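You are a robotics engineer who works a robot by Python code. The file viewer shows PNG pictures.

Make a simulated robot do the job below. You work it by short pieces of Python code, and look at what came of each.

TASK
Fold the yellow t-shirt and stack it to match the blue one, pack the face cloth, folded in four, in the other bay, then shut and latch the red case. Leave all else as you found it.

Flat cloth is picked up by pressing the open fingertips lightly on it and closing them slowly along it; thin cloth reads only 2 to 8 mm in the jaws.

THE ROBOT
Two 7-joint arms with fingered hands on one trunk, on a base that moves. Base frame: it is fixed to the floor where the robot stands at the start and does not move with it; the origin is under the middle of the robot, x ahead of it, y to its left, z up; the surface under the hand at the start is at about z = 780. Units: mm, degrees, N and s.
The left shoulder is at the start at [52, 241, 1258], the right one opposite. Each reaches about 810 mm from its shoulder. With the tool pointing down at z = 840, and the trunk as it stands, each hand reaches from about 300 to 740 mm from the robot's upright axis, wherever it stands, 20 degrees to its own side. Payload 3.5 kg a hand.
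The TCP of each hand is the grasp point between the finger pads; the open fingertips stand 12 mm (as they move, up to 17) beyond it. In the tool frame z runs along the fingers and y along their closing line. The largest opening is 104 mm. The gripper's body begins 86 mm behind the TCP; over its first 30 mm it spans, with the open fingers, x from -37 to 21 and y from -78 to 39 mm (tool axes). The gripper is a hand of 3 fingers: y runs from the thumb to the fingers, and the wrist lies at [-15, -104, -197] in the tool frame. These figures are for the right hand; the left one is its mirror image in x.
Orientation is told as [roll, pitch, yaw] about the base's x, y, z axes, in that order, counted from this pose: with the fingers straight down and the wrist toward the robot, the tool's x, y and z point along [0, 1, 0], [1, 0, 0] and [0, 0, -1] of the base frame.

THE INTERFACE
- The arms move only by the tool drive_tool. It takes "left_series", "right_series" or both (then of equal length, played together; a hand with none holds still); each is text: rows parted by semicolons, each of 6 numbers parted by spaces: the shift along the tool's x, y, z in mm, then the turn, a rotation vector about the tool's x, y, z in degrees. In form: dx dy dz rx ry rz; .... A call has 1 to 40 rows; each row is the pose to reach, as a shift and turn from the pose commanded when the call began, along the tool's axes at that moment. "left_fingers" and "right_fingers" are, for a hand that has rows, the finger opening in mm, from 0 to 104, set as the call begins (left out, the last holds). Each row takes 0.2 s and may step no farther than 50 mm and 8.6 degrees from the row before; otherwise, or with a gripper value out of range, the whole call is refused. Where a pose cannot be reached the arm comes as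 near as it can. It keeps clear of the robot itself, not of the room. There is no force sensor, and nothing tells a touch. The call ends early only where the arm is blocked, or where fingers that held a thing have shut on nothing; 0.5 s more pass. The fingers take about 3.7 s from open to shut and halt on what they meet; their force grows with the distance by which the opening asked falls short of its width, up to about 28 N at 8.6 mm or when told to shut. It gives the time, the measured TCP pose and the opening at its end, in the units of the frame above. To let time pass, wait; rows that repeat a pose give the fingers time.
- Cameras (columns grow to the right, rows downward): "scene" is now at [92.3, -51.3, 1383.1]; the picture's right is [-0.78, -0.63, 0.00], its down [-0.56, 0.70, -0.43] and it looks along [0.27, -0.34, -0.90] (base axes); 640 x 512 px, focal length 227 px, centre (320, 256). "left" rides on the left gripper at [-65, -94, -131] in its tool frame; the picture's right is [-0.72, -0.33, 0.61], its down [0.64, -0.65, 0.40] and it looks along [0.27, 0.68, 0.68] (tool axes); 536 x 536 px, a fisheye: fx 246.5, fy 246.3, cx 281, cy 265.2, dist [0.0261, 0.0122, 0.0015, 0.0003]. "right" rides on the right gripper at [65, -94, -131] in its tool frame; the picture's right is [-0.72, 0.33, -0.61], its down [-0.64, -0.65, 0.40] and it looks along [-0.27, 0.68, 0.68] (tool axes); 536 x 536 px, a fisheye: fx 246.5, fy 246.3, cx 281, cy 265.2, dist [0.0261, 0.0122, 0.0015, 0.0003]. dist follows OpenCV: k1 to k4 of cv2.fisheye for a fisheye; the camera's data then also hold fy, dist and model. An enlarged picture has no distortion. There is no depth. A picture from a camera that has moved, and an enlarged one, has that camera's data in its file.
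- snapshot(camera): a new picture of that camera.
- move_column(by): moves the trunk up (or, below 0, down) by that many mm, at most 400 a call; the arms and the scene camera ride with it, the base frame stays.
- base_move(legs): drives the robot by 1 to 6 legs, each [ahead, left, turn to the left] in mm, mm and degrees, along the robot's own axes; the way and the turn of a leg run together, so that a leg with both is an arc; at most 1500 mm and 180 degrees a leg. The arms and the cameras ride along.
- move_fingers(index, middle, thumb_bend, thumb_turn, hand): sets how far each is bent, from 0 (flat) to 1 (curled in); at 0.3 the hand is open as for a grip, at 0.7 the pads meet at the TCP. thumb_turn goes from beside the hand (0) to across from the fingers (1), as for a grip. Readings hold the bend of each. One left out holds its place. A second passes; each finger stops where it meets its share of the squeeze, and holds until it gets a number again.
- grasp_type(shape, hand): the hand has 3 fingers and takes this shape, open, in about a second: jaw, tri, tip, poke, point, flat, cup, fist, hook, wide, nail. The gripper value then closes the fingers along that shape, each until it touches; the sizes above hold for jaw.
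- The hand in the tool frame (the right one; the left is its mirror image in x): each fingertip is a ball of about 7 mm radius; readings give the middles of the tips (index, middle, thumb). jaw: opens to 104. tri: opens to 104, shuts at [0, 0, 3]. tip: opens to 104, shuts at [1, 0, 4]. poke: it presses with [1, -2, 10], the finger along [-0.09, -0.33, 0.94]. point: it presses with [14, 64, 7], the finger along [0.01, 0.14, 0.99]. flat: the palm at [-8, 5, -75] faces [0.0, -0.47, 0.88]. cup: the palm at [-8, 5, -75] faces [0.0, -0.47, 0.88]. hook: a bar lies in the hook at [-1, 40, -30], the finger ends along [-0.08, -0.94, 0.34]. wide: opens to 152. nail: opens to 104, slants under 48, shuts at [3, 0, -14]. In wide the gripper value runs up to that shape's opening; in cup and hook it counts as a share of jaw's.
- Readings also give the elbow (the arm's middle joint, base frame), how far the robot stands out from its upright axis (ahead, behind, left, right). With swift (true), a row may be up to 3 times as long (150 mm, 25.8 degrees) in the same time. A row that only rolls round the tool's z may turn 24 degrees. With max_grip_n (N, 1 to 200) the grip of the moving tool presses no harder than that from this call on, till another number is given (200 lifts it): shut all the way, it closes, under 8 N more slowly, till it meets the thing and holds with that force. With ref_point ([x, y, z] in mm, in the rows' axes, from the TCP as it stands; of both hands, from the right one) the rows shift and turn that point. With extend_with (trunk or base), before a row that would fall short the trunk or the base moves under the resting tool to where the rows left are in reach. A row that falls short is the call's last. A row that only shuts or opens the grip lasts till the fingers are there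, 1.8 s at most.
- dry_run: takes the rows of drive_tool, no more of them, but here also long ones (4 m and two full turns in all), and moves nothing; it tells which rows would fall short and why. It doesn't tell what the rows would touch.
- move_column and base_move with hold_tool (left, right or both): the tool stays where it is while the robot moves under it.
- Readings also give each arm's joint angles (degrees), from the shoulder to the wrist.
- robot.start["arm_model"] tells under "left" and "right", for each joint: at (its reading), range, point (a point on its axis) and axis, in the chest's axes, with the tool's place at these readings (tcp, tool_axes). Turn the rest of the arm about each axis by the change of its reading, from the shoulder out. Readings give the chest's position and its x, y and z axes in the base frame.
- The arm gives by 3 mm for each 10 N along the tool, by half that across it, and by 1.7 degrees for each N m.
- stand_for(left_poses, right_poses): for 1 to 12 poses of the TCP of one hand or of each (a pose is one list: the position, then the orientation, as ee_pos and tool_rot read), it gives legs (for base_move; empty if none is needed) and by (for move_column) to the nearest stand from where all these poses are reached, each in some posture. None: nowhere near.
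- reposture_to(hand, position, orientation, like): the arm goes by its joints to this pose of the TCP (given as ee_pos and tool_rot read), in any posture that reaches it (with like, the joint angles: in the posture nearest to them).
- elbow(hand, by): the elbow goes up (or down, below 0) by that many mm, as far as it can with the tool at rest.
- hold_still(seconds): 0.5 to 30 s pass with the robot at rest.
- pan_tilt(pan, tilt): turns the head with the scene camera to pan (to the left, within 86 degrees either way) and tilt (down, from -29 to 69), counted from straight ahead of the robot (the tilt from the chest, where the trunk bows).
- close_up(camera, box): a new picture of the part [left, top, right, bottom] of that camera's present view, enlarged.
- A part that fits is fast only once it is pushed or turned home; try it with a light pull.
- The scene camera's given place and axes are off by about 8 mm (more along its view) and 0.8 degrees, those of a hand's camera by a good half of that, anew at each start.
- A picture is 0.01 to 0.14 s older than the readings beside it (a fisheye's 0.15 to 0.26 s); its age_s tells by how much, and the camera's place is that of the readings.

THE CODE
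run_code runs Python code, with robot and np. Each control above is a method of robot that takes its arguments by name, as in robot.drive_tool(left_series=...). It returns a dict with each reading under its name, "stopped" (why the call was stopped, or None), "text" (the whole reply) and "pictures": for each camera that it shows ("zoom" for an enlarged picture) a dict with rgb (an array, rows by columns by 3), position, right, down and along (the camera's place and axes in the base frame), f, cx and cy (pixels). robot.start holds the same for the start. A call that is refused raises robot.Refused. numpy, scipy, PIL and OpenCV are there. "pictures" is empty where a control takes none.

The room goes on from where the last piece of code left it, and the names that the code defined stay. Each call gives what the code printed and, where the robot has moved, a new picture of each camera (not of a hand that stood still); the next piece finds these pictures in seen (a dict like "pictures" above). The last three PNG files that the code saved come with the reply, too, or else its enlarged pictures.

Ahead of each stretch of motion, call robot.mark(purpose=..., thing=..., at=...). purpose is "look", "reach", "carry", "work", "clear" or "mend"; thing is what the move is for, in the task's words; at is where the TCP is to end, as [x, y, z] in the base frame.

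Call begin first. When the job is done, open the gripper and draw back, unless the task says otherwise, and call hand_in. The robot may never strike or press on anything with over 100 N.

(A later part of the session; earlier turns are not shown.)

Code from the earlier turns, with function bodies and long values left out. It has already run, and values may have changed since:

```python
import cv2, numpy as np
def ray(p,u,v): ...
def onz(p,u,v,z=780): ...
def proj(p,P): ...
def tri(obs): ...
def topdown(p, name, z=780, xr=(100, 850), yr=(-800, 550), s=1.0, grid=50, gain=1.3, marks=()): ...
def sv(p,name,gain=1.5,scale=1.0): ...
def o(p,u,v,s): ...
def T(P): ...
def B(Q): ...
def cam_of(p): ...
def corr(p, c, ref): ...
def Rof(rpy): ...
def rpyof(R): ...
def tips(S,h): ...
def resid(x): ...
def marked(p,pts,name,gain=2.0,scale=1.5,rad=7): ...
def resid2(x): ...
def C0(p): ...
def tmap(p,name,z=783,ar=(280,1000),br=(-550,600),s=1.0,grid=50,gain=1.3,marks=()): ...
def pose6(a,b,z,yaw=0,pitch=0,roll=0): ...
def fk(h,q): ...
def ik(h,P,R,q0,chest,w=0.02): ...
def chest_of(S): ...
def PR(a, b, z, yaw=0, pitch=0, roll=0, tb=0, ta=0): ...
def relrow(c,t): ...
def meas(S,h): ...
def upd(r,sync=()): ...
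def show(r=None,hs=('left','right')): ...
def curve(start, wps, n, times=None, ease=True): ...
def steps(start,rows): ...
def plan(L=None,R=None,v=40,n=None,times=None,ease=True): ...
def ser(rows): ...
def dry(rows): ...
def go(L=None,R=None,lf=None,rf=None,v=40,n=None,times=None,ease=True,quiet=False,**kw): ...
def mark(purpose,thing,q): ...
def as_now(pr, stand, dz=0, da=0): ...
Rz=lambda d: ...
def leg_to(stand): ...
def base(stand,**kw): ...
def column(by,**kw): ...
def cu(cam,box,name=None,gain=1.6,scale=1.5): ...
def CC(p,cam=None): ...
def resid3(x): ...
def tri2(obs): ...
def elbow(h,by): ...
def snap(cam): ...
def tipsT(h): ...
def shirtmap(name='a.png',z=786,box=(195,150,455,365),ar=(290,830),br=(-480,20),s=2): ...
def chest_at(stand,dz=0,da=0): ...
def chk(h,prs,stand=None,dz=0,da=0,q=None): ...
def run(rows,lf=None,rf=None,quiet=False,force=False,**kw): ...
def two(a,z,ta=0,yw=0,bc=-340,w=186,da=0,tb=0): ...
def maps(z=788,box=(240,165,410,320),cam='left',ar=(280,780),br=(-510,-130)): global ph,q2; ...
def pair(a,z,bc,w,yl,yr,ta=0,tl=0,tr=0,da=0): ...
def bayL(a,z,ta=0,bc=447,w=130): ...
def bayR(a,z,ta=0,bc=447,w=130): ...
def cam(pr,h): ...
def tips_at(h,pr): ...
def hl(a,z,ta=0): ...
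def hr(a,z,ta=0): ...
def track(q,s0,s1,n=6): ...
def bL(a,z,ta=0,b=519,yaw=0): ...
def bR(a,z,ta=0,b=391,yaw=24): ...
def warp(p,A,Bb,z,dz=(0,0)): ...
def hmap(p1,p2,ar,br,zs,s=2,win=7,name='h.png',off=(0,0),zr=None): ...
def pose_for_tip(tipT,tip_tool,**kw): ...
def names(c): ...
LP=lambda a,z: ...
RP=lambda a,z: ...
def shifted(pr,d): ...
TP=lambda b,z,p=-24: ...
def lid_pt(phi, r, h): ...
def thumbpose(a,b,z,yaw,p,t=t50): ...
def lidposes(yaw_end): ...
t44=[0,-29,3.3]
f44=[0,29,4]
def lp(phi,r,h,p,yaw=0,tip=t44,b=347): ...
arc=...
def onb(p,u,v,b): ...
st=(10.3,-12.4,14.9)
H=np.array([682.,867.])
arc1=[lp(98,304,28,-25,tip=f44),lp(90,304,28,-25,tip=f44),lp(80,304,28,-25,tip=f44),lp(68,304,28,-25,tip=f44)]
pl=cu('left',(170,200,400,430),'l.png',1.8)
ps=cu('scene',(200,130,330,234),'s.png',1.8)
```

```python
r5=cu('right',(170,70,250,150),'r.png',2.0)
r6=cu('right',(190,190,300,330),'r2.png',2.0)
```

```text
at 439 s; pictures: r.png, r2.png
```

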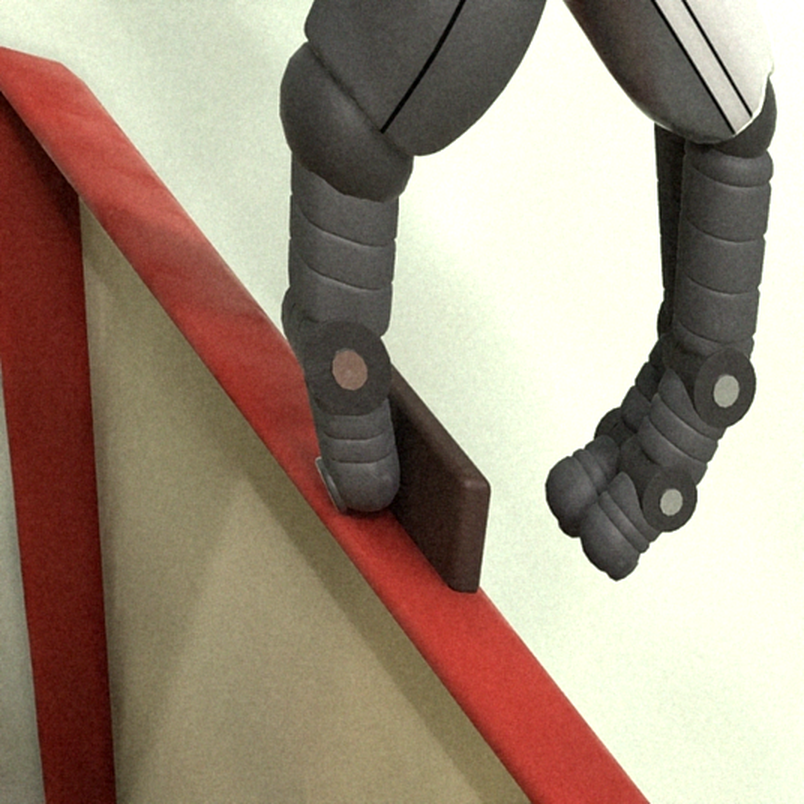

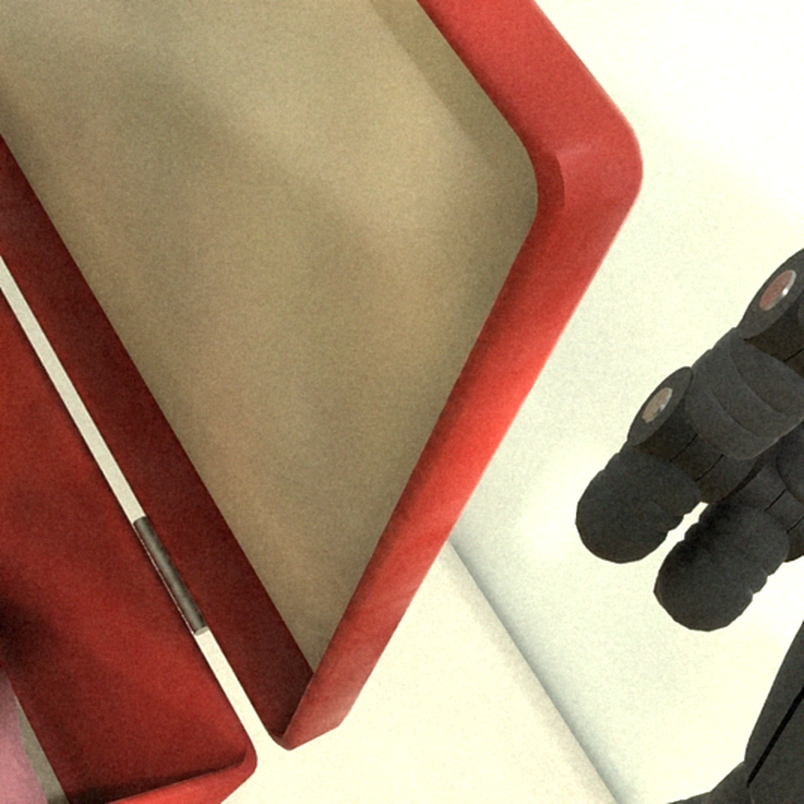

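```python
tt=tri2([o(pl,497,362,1.5),o(ps,686,474,1.5),o(r5,463,482,1.5)]); tr_=tri2([o(pl,540,392,1.5),o(ps,702,512,1.5),o(r5,452,588,1.5)])
print('tab tip',tt,'root',tr_)
s6=cu('scene',(330,235,380,275),'s.png',2.2)
th_=tipsT('left')[2]
for nm,q in (('tip',tt[0]),('root',tr_[0]),('thumb',th_)):
    d=np.array([q[0],q[2]])-H; print(nm,np.round(np.hypot(*d),1),np.round(np.degrees(np.arctan2(d[1],-d[0])),1))
print('hinge',[T(onz(r6,200/1.5,632/1.5,z)) for z in (862,865,868)])
arc2=[lp(50,303,7,-29,1),lp(38,303,7,-33,4),lp(25,303,7,-37,8),lp(13,303,7,-41,11),lp(5,303,7,-43,12)]
chk('left',arc2)
```

```text
tab tip (array([ 544.5,  319.9, 1149.5]), array([2.3, 1. , 1.4])) root (array([ 554.3,  321.1, 1130.1]), array([0.9, 1.4, 0.5]))
tip 314.2 64.1
root 292.5 64.1
thumb 304.4 62.1
hinge [array([683.8, 178.6, 862. ]), array([680.6, 177.1, 865. ]), array([677.4, 175.6, 868. ])]
   left err 0.0 q [43, 43, -30, 115, 30, -61, 31] elbow [ 100.3  462.2 1118.6] wrist [ 329.2  359.3 1242.5] cam [ 371.8  279.9 1189.6]
   left err 0.0 q [25, 46, -24, 125, 17, -55, 38] elbow [  36.2  459.  1087.7] wrist [ 274.4  350.  1186.3] cam [ 324.7  273.3 1136.3]
   left err 0.0 q [5, 42, -17, 128, -2, -46, 43] elbow [ -28.4  424.8 1050.6] wrist [ 229.1  336.8 1116.3] cam [ 288.   264.2 1069.5]
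   left err 0.0 q [-9, 30, -12, 123, -18, -31, 45] elbow [ -75.7  364.9 1019.5] wrist [ 200.4  325.8 1044. ] cam [ 266.1  257.  1000.7]
   left err 0.0 q [-13, 22, -8, 115, -26, -19, 45] elbow [ -89.9  320.1 1004.8] wrist [189.9 321.8 995.7] cam [258.2 254.5 954.3]
at 439 s; pictures: s.png
```

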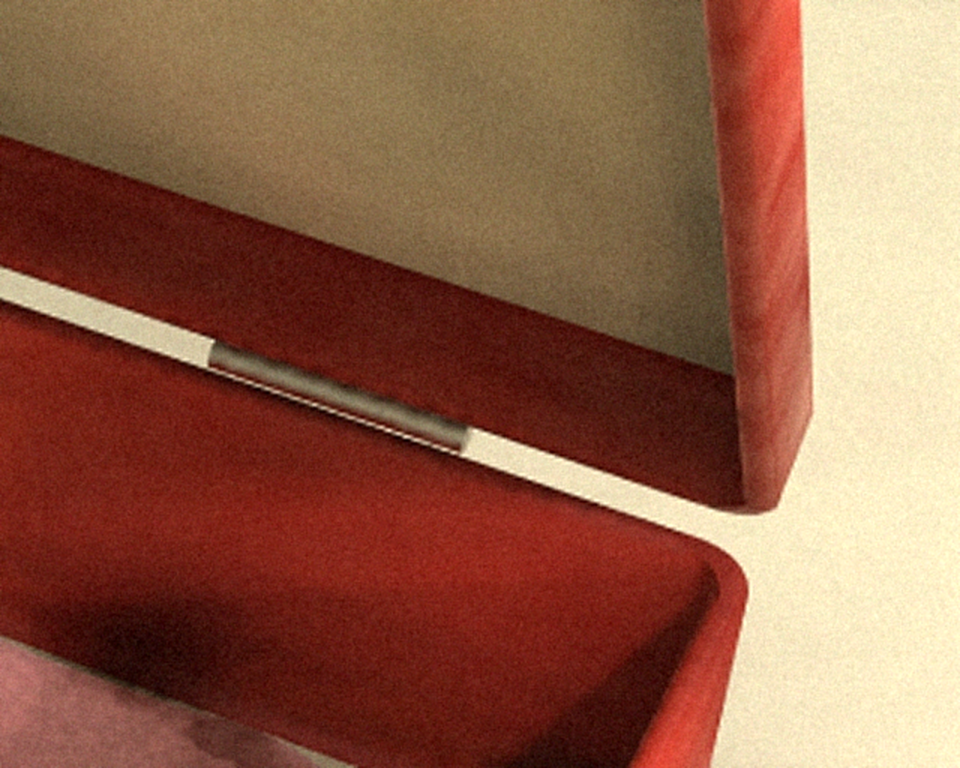

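```python
mark('work','red case lid',(398,350,890))
H=np.array([682.,866.])
arc2=[lp(50,304,6,-29,1),lp(38,304,6,-33,3),lp(25,304,6,-37,5),lp(12,304.5,6,-41,7)]
go(L=arc2,v=20)
print(tipsT('left'))
pl=cu('left',(200,220,430,450),'l.png',1.8)
r5=cu('right',(0,100,180,280),'r.png',2.0)
```

```text
left tcp [406.2 350.5 955.3] err [ 1.2  1.1 -1.4] rpyT [  0.2 -41.    6.7] w 43.9 elbow [ -78.1  386.8 1032. ] q [-9, 35, -13, 121, -17, -26, 48]
t 442.9 base [ 10.3 -12.4] 14.9 chest [  36.7   -6.7 1283.5] travel [-377.0, 377.0]
[[430.8 346.7 971.6]
 [429.2 364.2 971.3]
 [385.9 348.2 934. ]]
at 443 s; pictures: scene, left, l.png, r.png
```

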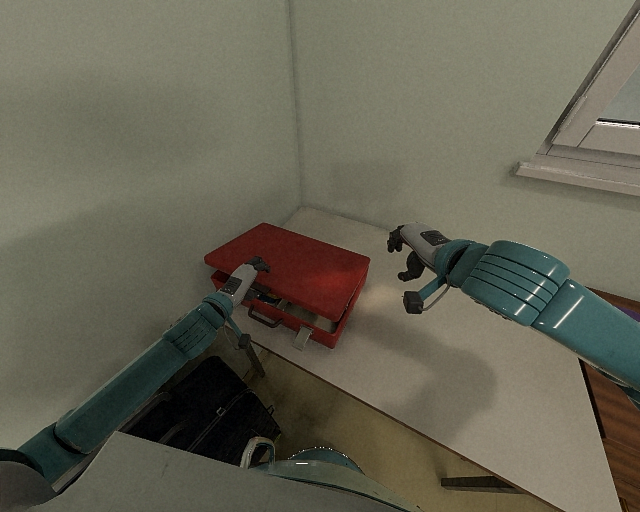

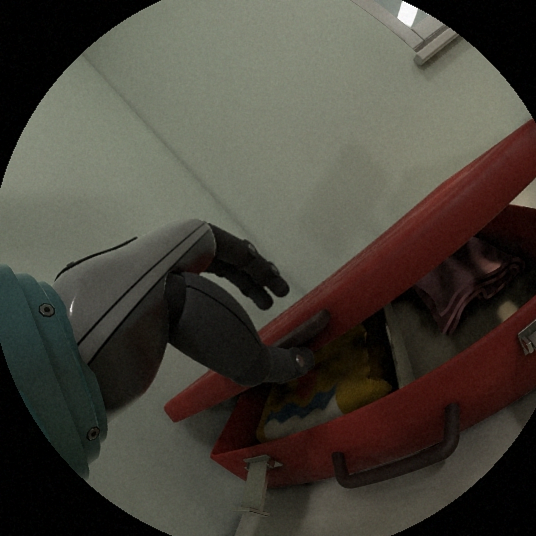

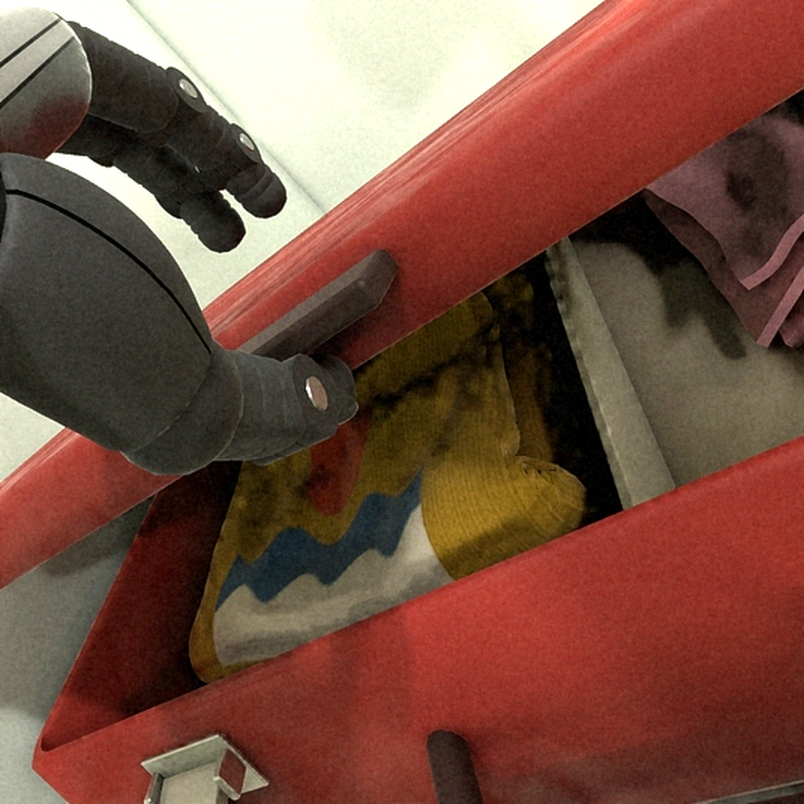

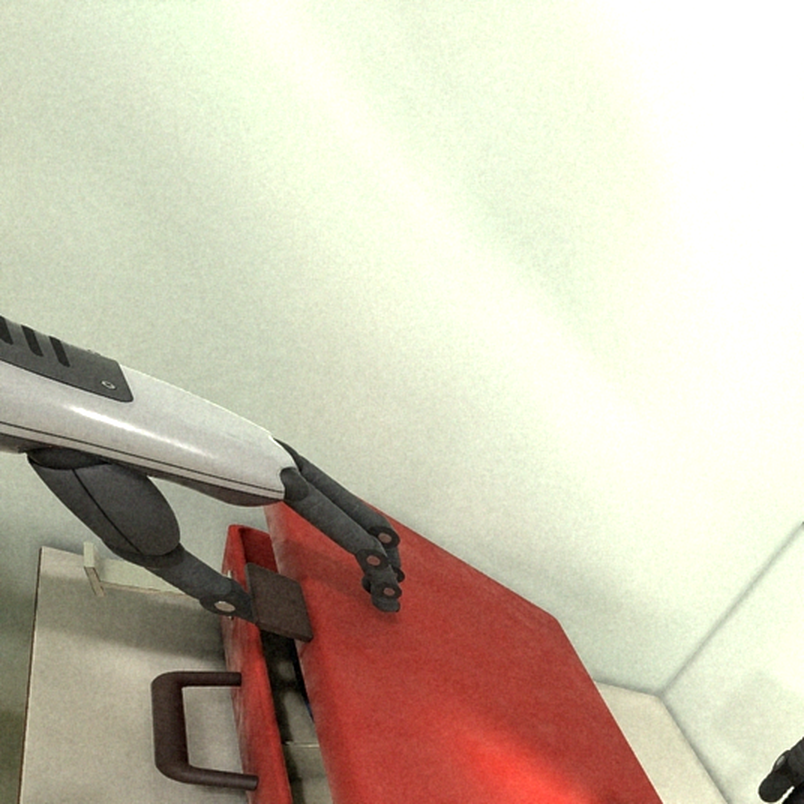

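```python
def TL(a,b,z,yaw,p): return pose_for_tip((a,b,z),t44,yaw=yaw,pitch=p)
Lp=[TL(378.5,347,905,6,-41),TL(376,347,880,5,-41),TL(375.5,347,862,4,-41)]
Rp=[PR(440,70,1030,yaw=38,pitch=-28),PR(385,120,940,yaw=42,pitch=-35),TL(308,182,850,45,-42)]
chk('left',Lp);chk('right',Rp+[TL(320,203,810,45,-42),TL(368,208,880,45,-42)])
print(dry(plan(L=Lp,R=Rp,v=22)))
```

```text
left err 0.0 q [-12, 32, -12, 116, -20, -20, 48] elbow [ -88.3  370.8 1026.2] wrist [ 189.5  342.3 1006.9] cam [248.9 268.  963.7]
   left err 0.0 q [-12, 30, -12, 111, -22, -14, 48] elbow [ -90.   359.  1020.6] wrist [186.9 345.6 981.9] cam [245.  270.3 938.7]
   left err 0.0 q [-12, 28, -11, 107, -23, -10, 48] elbow [ -88.4  352.2 1016.9] wrist [186.4 348.9 963.9] cam [243.2 272.6 920.7]
   right err 0.0 q [44, 33, -68, 132, -4, -74, 60] elbow [ 326.9 -324.9 1082.5] wrist [ 303.7  -55.6 1155.1] cam [ 286.1   32.3 1101.5]
   right err 0.0 q [31, 26, -80, 119, -34, -61, 71] elbow [ 274.6 -302.5 1032. ] wrist [ 247.5  -24.1 1041.7] cam [228.4  66.5 993.4]
   right err 0.0 q [26, 11, -90, 95, -59, -57, 89] elbow [ 232.3 -233.7 1001.5] wrist [184.1  36.9 948.6] cam [164.3 130.3 906.3]
   right err 0.0 q [26, 5, -90, 80, -64, -53, 99] elbow [ 228.4 -204.2 1001.5] wrist [196.1  57.9 908.6] cam [176.3 151.3 866.3]
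   right err 0.0 q [35, 9, -87, 93, -48, -54, 87] elbow [ 271.8 -212.3 1022. ] wrist [244.1  62.9 978.6] cam [224.3 156.3 936.3]
every row is in reach
left fingertips at the last pose, as now bent (base frame): [[502.0, 212.0, 899.0], [506.0, 228.0, 899.0], [459.0, 227.0, 861.0]]
right fingertips at the last pose, as now bent (base frame): [[383.0, 113.0, 888.0], [390.0, 98.0, 889.0], [346.0, 87.0, 850.0]]
None
at 443 s; pictures: scene
```

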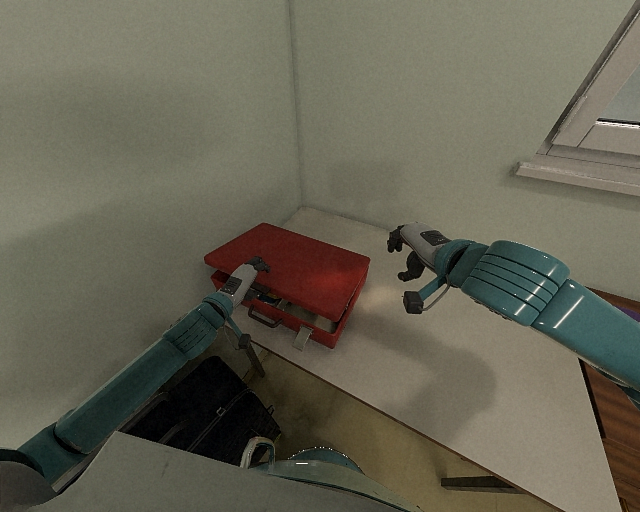

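```python
go(L=Lp,R=Rp,v=22)
print(tipsT('left'),tipsT('right'))
pl=cu('left',(200,220,430,450),'l.png',1.8)
r5=cu('right',(150,200,370,420),'r.png',2.0)
ps=cu('scene',(200,250,370,386),'s.png',2.0)
```

```text
left tcp [397.2 349.6 884.8] err [2.  1.2 1.3] rpyT [  0.3 -41.5   3.6] w 44.6 elbow [ -86.5  351.9 1016. ] q [-12, 28, -11, 107, -23, -9, 47]
right tcp [321.6 195.7 871.9] err [-0.1  0.   0. ] rpyT [ -0.3 -42.   45.1] w 44.9 elbow [ 212.2 -237.5  994. ] q [21, 11, -84, 95, -61, -53, 86]
t 447.4 base [ 10.3 -12.4] 14.9 chest [  36.5   -7.  1283.6] travel [-377.0, 377.0]
[[421.4 344.5 901.3]
 [420.6 362.5 901.6]
 [377.  348.4 863.3]] [[334.5 216.5 887.8]
 [346.1 205.4 888.8]
 [307.4 180.4 849.1]]
at 447 s; pictures: scene, right, left, l.png, r.png, s.png
```

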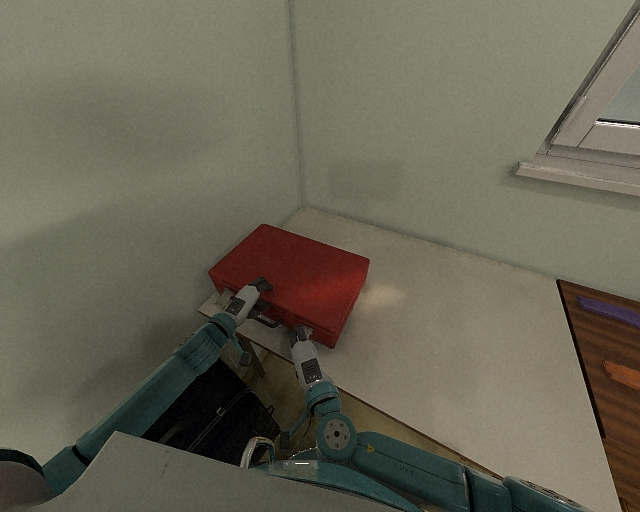

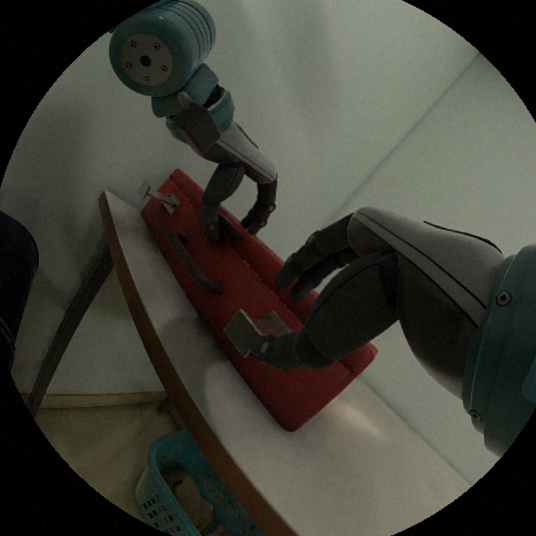

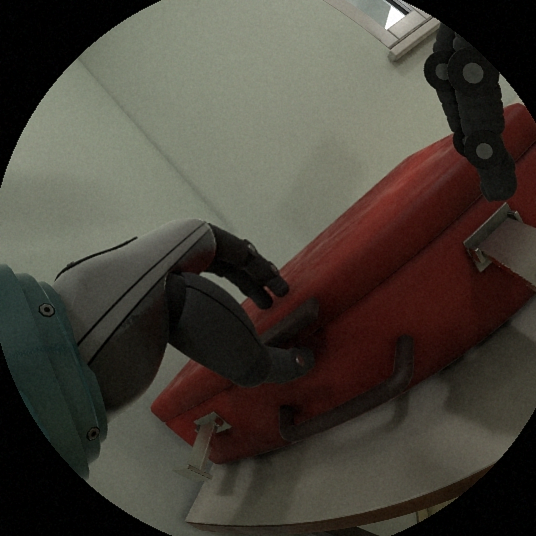

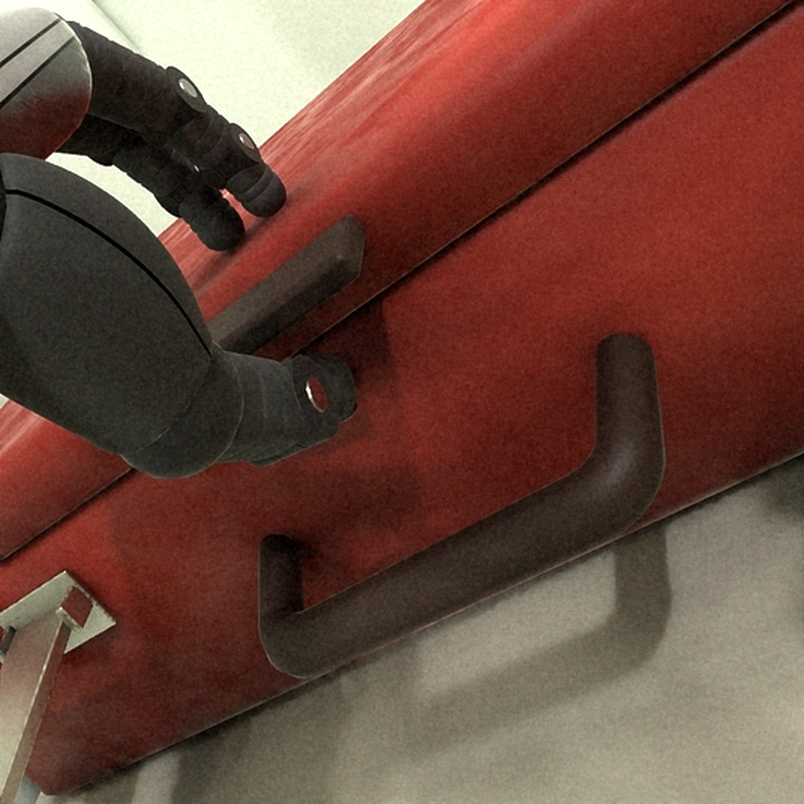

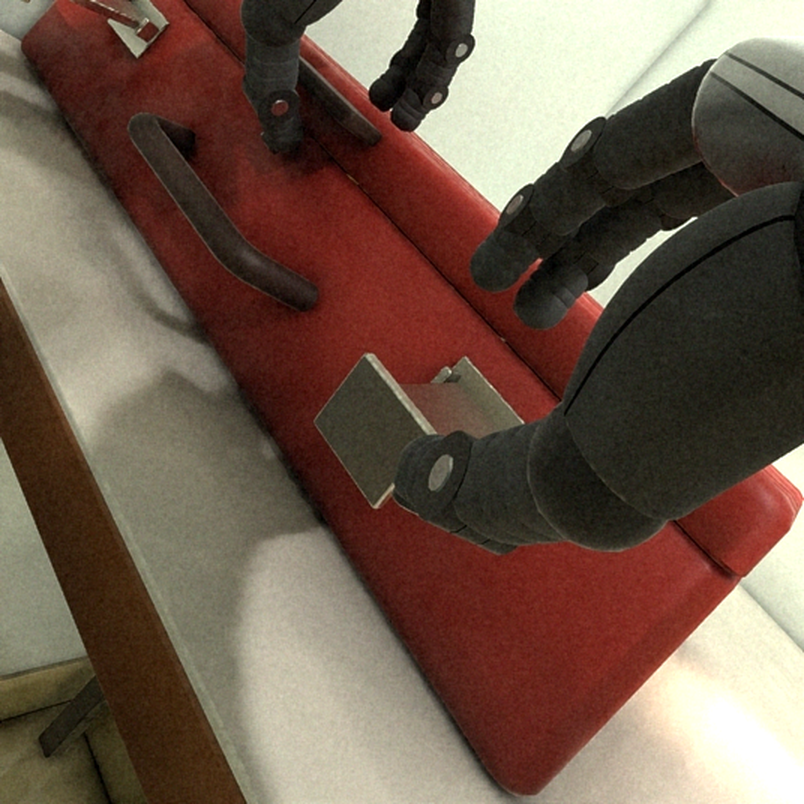

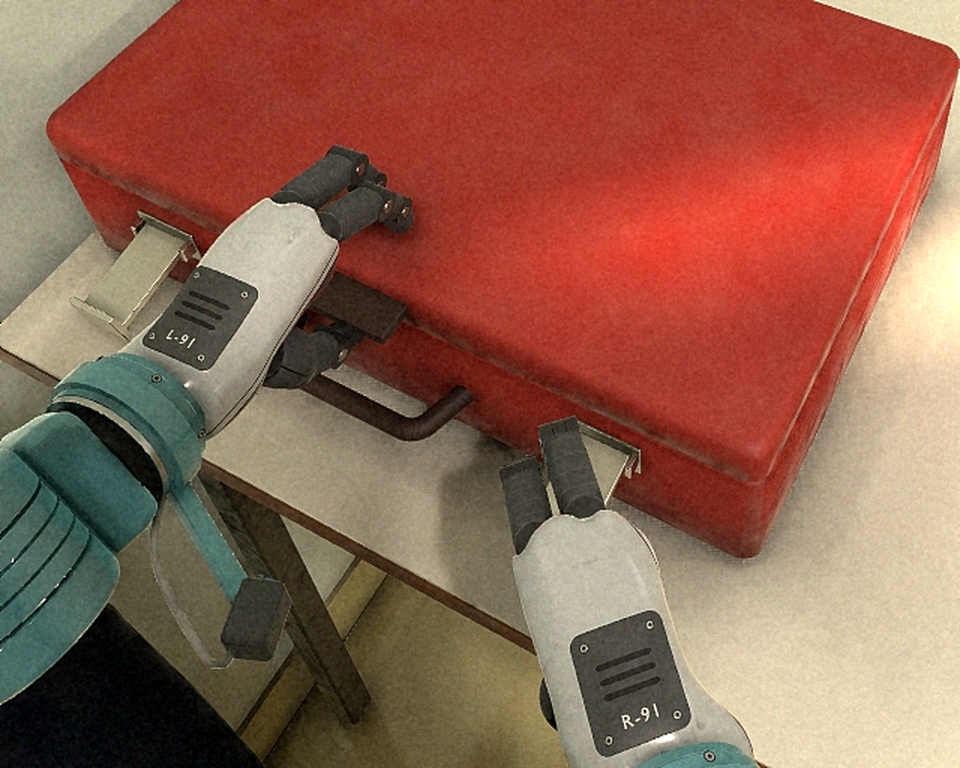

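```python
l7=cu('left',(446,190,536,290),'l.png',2.2)
r7=cu('right',(215,295,305,375),'r.png',2.4)
l8=cu('left',(170,400,250,490),'l2.png',2.2)
```

```text
at 447 s; pictures: l.png, r.png, l2.png
```

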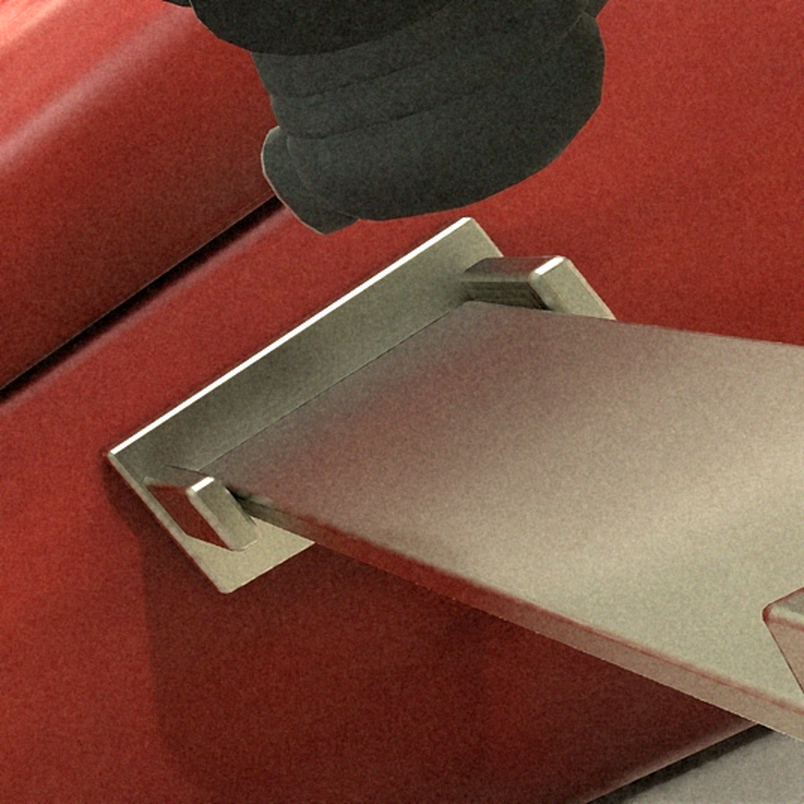

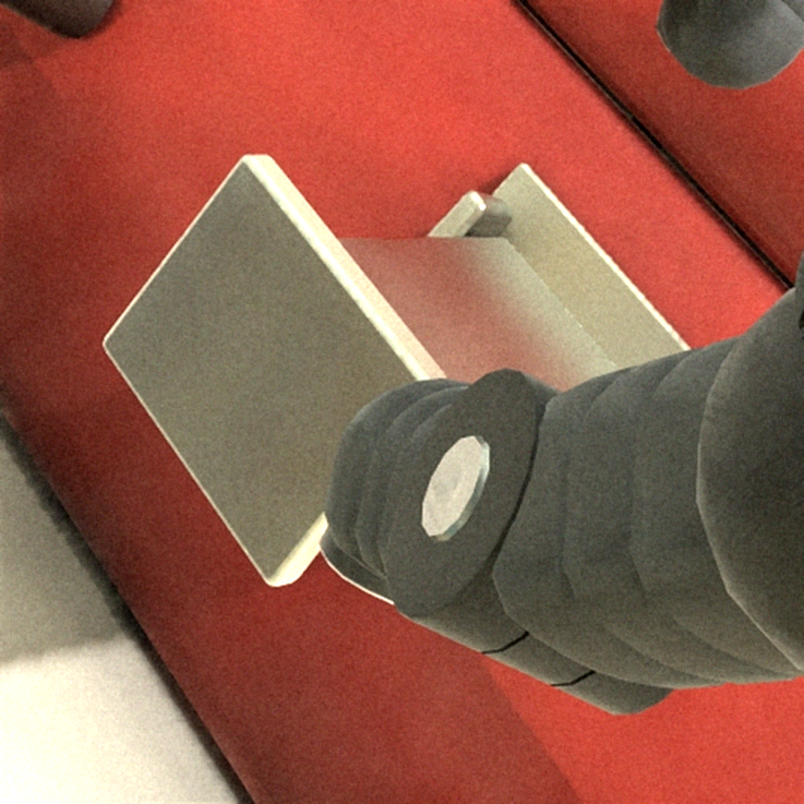

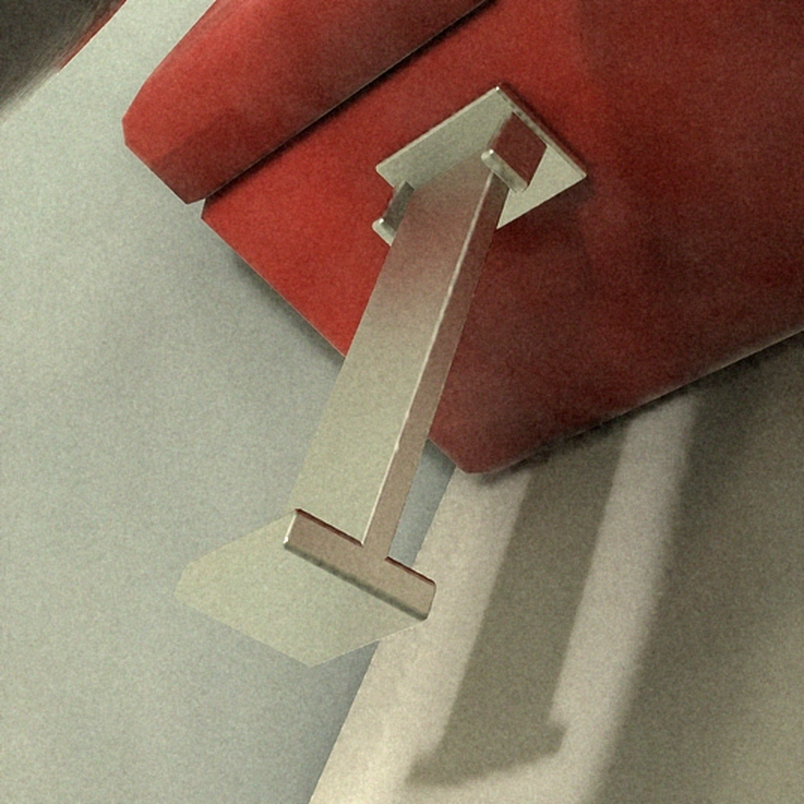

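```python
print('plate top L',tri2([o(l7,110,455,1.5),o(r7,524,165,1.5)]))
print('ear top L',tri2([o(l7,195,487,1.5),o(r7,472,194,1.5)]))
print('lever root L',tri2([o(l7,200,470,1.5),o(r7,503,238,1.5)]))
print('hook top L',tri2([o(l7,766,612,1.5),o(r7,267,157,1.5)]))
def ona(p,u,v,a):
    P1=T(onz(p,u,v,0)); P0_=T(np.array(CC(p)['position'])); t=(a-P0_[0])/(P1[0]-P0_[0]); return np.round(P0_+t*(P1-P0_),1)
def onb2(p,u,v,b):
    P1=T(onz(p,u,v,0)); P0_=T(np.array(CC(p)['position'])); t=(b-P0_[1])/(P1[1]-P0_[1]); return np.round(P0_+t*(P1-P0_),1)
print('lip L',onb2(r7,105/1.5,345/1.5,223),'lip R',onb2(r7,272/1.5,585/1.5,193.5),'hook',onb2(r7,246/1.5,157/1.5,223))
print('ear bottom',onb2(l7,238/1.5,550/1.5,227),'ear top',onb2(l7,195/1.5,487/1.5,227))
print('left latch: plate',ona(l8,499/1.5,87/1.5,384),ona(l8,377/1.5,168/1.5,384),'hook',onb2(l8,285/1.5,543/1.5,474),'lip',onb2(l8,430/1.5,615/1.5,474))
```

```text
plate top L (array([386. , 227.5, 856.6]), array([0.7, 0.7]))
ear top L (array([377.6, 225.9, 851.9]), array([1., 1.]))
lever root L (array([384.1, 222.2, 849.6]), array([0.9, 0.9]))
hook top L (array([330. , 222.6, 850.6]), array([0.8, 0.8]))
lip L [333.9 223.  822.3] lip R [333.  193.5 822.9] hook [329.3 223.  846.4]
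ear bottom [377.9 227.  843.1] ear top [375.6 227.  853.7]
left latch: plate [384.  462.1 859.1] [384.  500.4 859.2] hook [328.7 474.  850.3] lip [333.3 474.  826.1]
at 447 s; pictures: none, as the robot has not moved
```

```python
def latch(th,u,v,b,yaw,p):
    c,s=np.cos(np.radians(th)),np.sin(np.radians(th))
    return TL(381-u*c+v*s,b,847+u*s+v*c,yaw,p)
Rp=[TL(312,190,825,45,-48),TL(324,200,812,45,-52),latch(-12,48,-24,208,45,-52),latch(3,45,-20,208,45,-52),latch(22,42,-17,208,44,-50),latch(45,39,-14,208,42,-48),latch(70,39,-11,208,40,-46)]
Lp=[TL(375.5,347,859,4,-41)]
chk('right',Rp)
mark('work','red case right latch',tuple(T(Rp[-1][0])))
go(L=Lp,R=[Rp[0]],n=4,quiet=True)
go(R=Rp[1:],v=10)
print(tipsT('left'),tipsT('right'))
l7=cu('left',(426,120,536,290),'l.png',2.2)
r7=cu('right',(200,260,340,400),'r.png',2.4)
```

```text
right err 0.0 q [22, 8, -88, 84, -75, -54, 103] elbow [ 212.5 -224.4  994.5] wrist [181.6  38.4 903.1] cam [164.7 134.6 866.6]
   right err 0.0 q [24, 5, -91, 74, -82, -55, 114] elbow [ 215.8 -206.4  996.8] wrist [190.1  44.9 876. ] cam [174.9 142.8 843.5]
   right err 0.0 q [26, 4, -90, 72, -82, -54, 115] elbow [ 222.3 -198.3 1000. ] wrist [205.1  52.9 877.6] cam [189.9 150.8 845. ]
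   right err 0.0 q [25, 5, -89, 77, -79, -54, 110] elbow [ 223.2 -205.2  999.6] wrist [201.1  52.9 893.4] cam [185.9 150.8 860.8]
   right err 0.0 q [25, 6, -87, 83, -73, -54, 102] elbow [ 225.1 -209.8  999.9] wrist [200.8  56.9 918.1] cam [186.5 154.3 883.5]
   right err 0.0 q [26, 6, -85, 87, -66, -55, 95] elbow [ 228.5 -209.4 1001.2] wrist [205.4  63.4 942.8] cam [193.5 160.4 906.2]
   right err 0.0 q [27, 6, -83, 90, -60, -56, 89] elbow [ 235.  -206.4 1004.2] wrist [216.4  70.1 964.9] cam [206.9 166.7 926.4]
right tcp [370.7 219.2 903. ] err [-0.2 -0.2 -0. ] rpyT [  0.3 -46.   39.9] w 44.1 elbow [ 222.4 -208.4  999. ] q [24, 6, -80, 90, -62, -53, 87]
t 453.0 base [ 10.3 -12.4] 14.9 chest [  36.3   -7.3 1283.5] travel [-377.0, 377.0]
[[422.  345.  902. ]
 [421.1 362.  901.2]
 [377.5 348.5 863.2]] [[384.5 238.1 920.6]
 [395.1 226.  921.5]
 [356.4 206.4 878.8]]
at 453 s; pictures: scene, right, l.png, r.png
```

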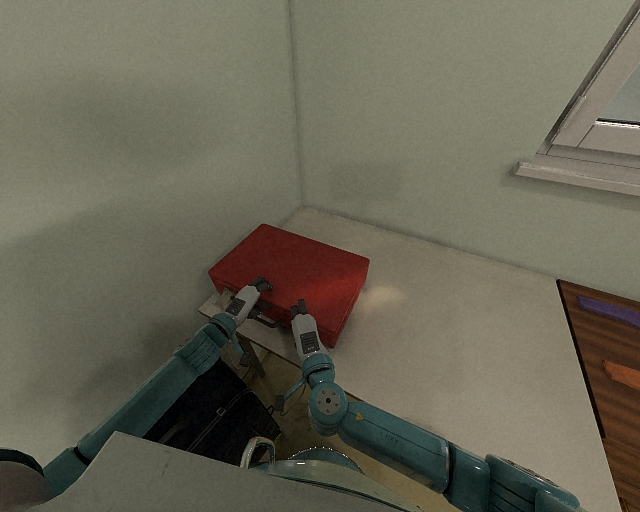

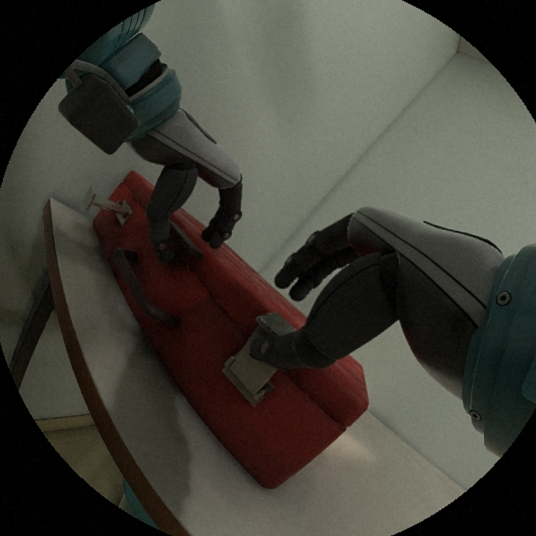

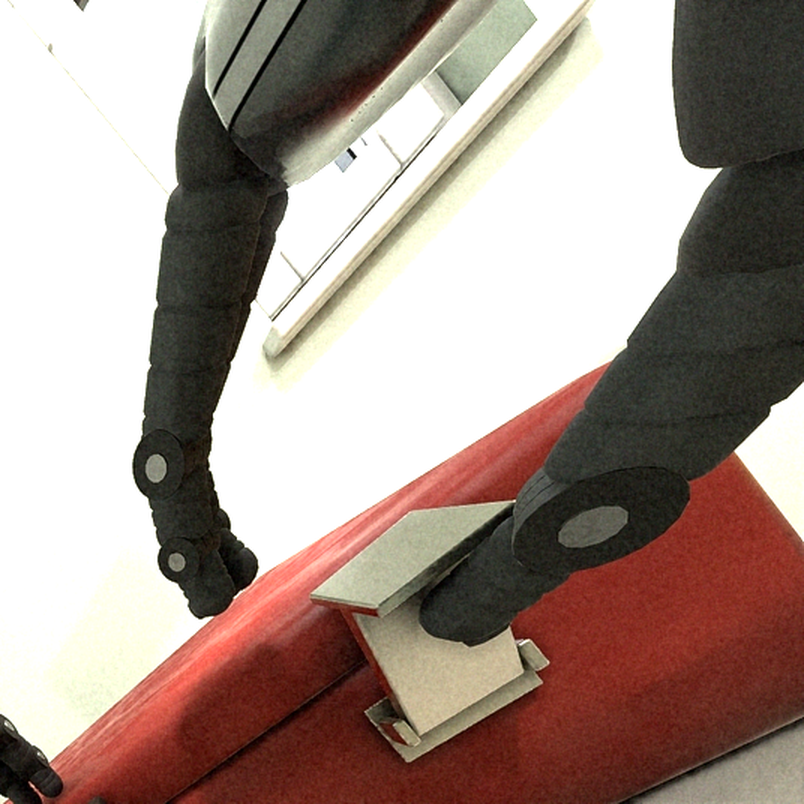

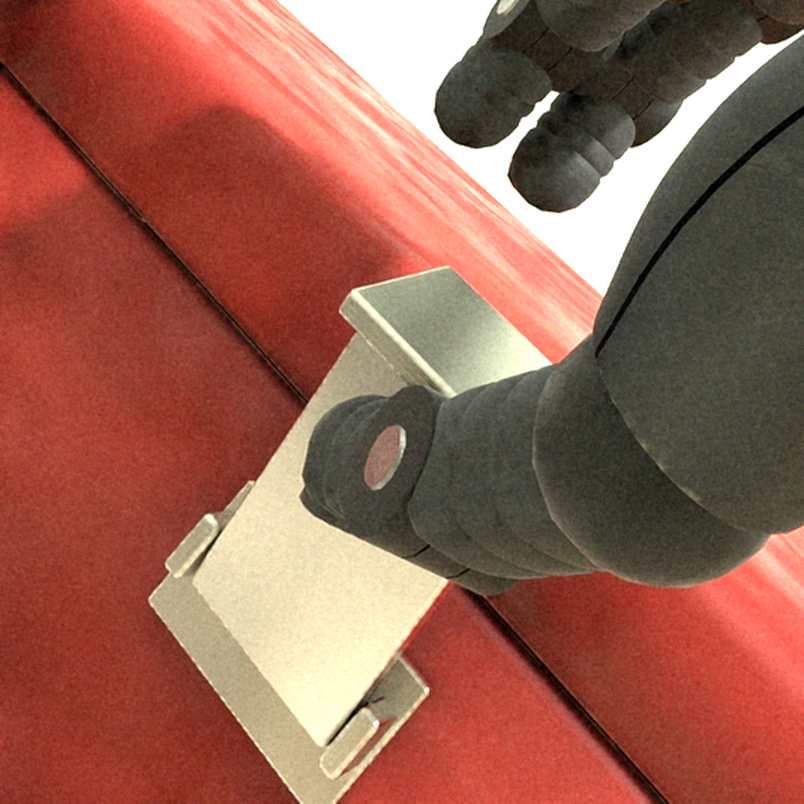

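```python
show()
print(tipsT('right')); print(tipsT('left'))
```

```text
left tcp [397.5 349.6 884.9] err [2.3 1.2 4.4] rpyT [  0.5 -42.1   3.4] w 44.9 elbow [ -86.6  348.8 1015. ] q [-12, 28, -11, 106, -24, -8, 47]
right tcp [370.7 219.2 903. ] err [-0.2 -0.2 -0. ] rpyT [  0.3 -46.   39.9] w 44.1 elbow [ 222.4 -208.4  999. ] q [24, 6, -80, 90, -62, -53, 87]
t 453.0 base [ 10.3 -12.4] 14.9 chest [  36.3   -7.3 1283.5] travel [-377.0, 377.0]
[[384.5 238.1 920.6]
 [395.1 226.  921.5]
 [356.4 206.4 878.8]]
[[422.  345.  902. ]
 [421.1 362.  901.2]
 [377.5 348.5 863.2]]
at 453 s; pictures: none, as the robot has not moved
```

```python
s=robot.snapshot(camera='scene')['pictures']['scene']
from PIL import Image
Image.fromarray(s['rgb']).resize((1280,1024),Image.LANCZOS).save('s.png')
r=robot.snapshot(camera='right')['pictures']['right']
Image.fromarray(r['rgb']).resize((1072,1072),Image.LANCZOS).save('r.png')
l=robot.snapshot(camera='left')['pictures']['left']
Image.fromarray(l['rgb']).resize((1072,1072),Image.LANCZOS).save('l.png')
```

```text
at 453 s; pictures: s.png, r.png, l.png
```

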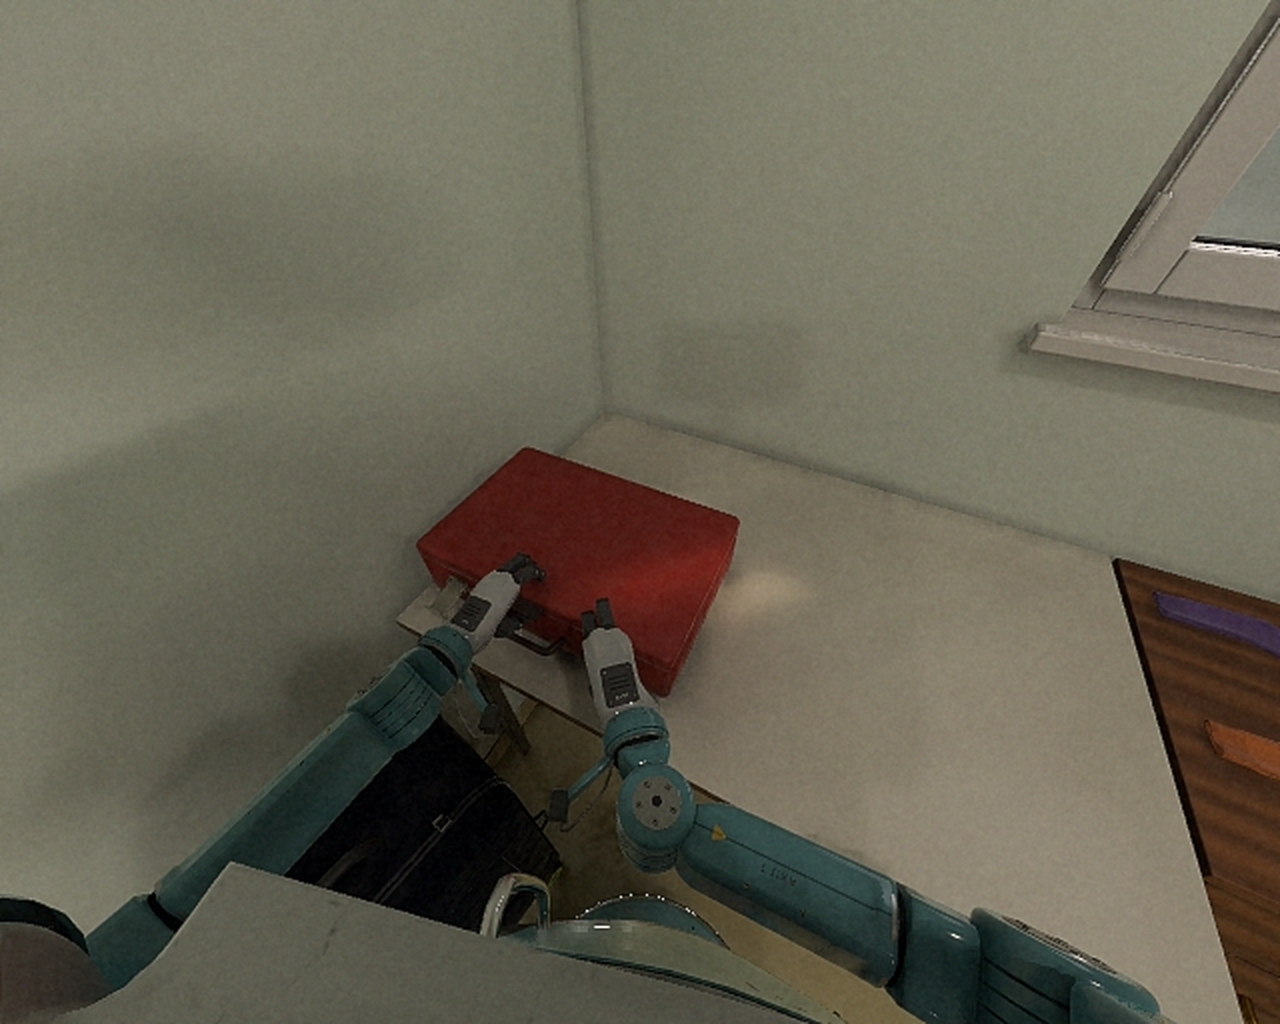

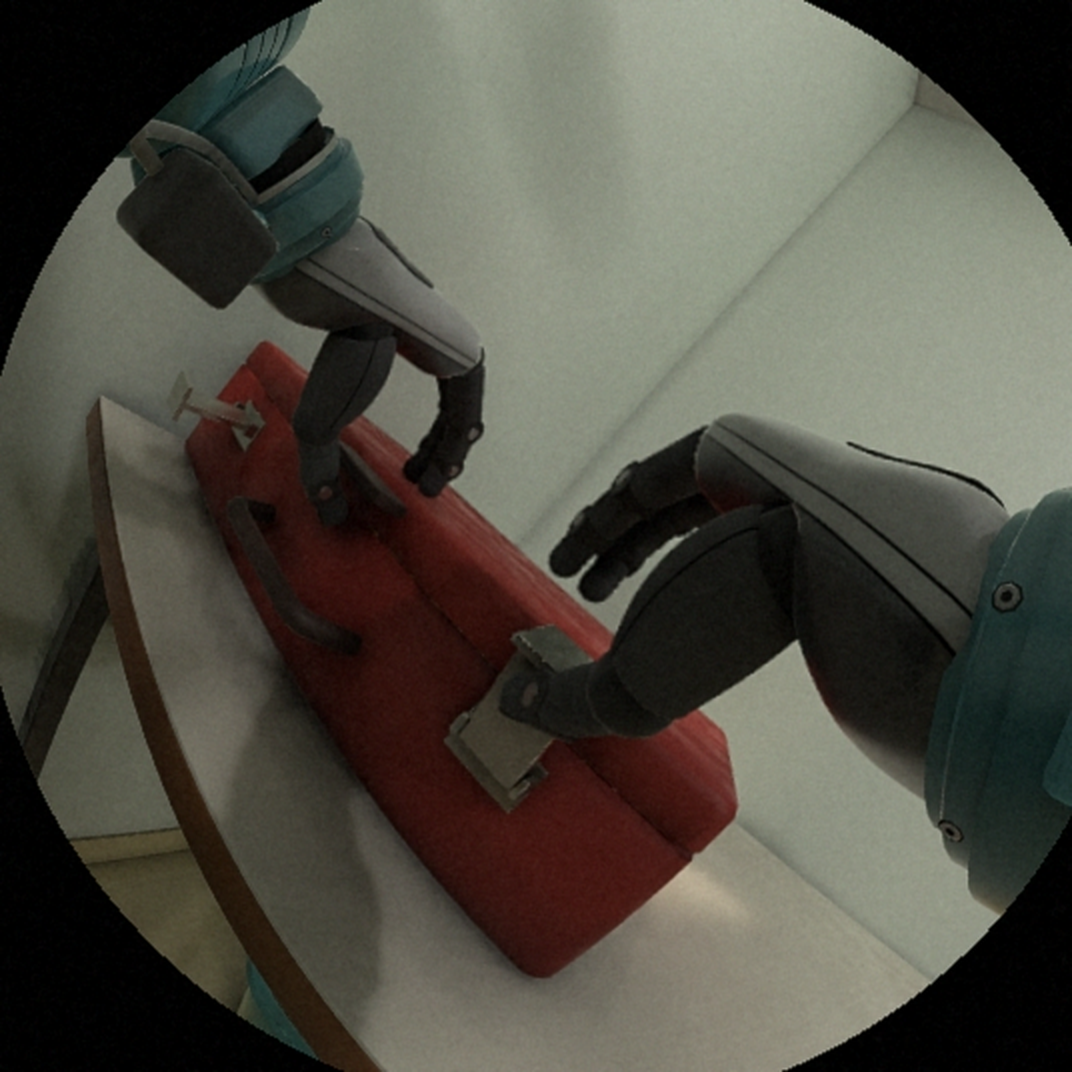

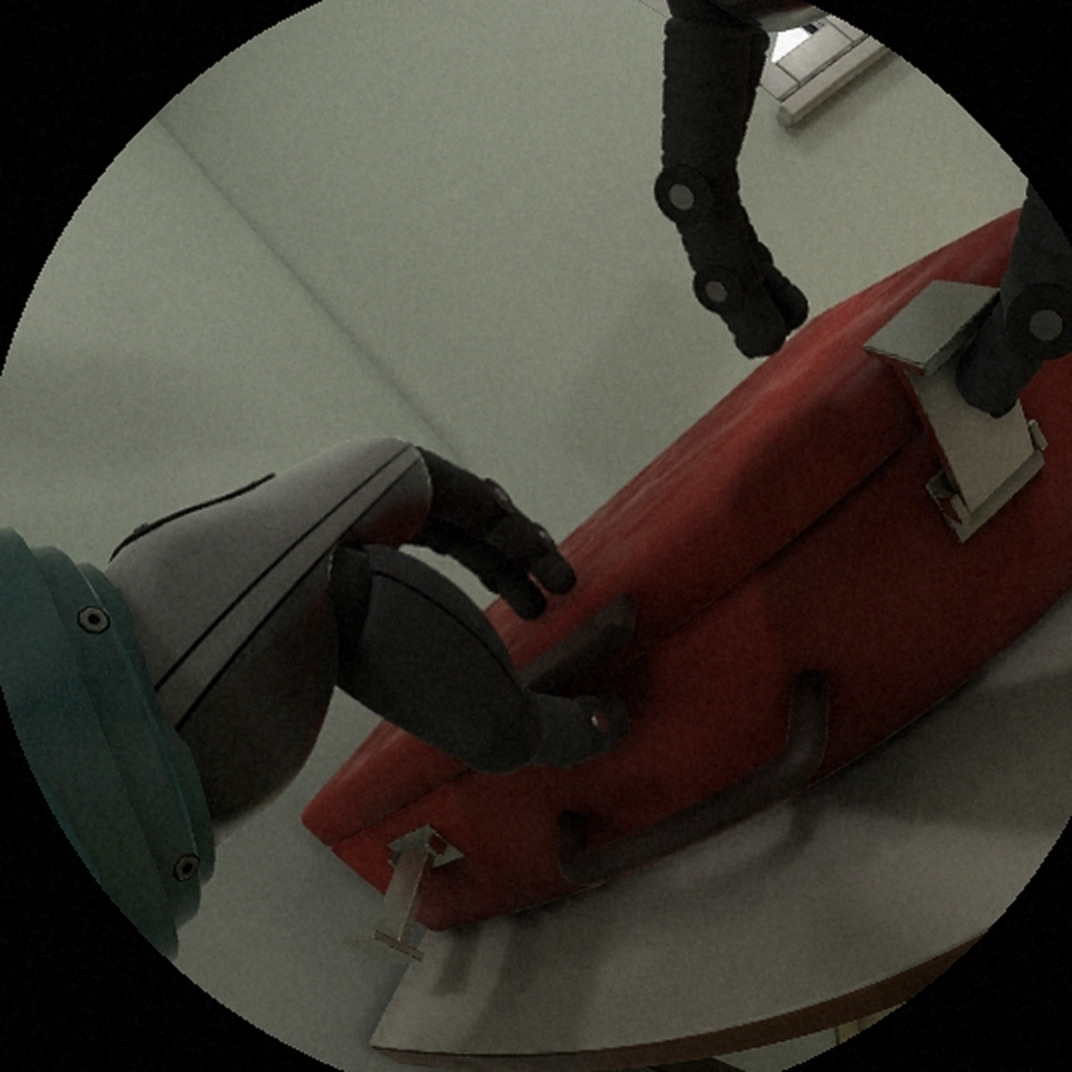

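```python
zb=cu('left',(400,110,536,290),'a0.png')
mark('work','red case right latch',(386,219,908))
r=go(R=[latch(82,39,-10,208,40,-46),latch(90,39,-9,208,40,-46)],v=8)
print(tipsT('right'))
za=cu('left',(400,110,536,290),'a1.png')
zr=cu('right',(200,260,360,420),'a2.png')
```

```text
right tcp [384.  219.5 909.7] err [-1.6  0.1  0.5] rpyT [  0.4 -46.   40. ] w 45.2 elbow [ 229.6 -208.4 1001. ] q [25, 6, -78, 91, -60, -52, 86]
t 454.2 base [ 10.2 -12.4] 14.9 chest [  35.9   -7.2 1283.5] travel [-377.0, 377.0]
[[397.7 238.4 927.3]
 [408.4 226.3 928.2]
 [368.5 207.3 885.3]]
at 454 s; pictures: scene, right, a0.png, a1.png, a2.png
```

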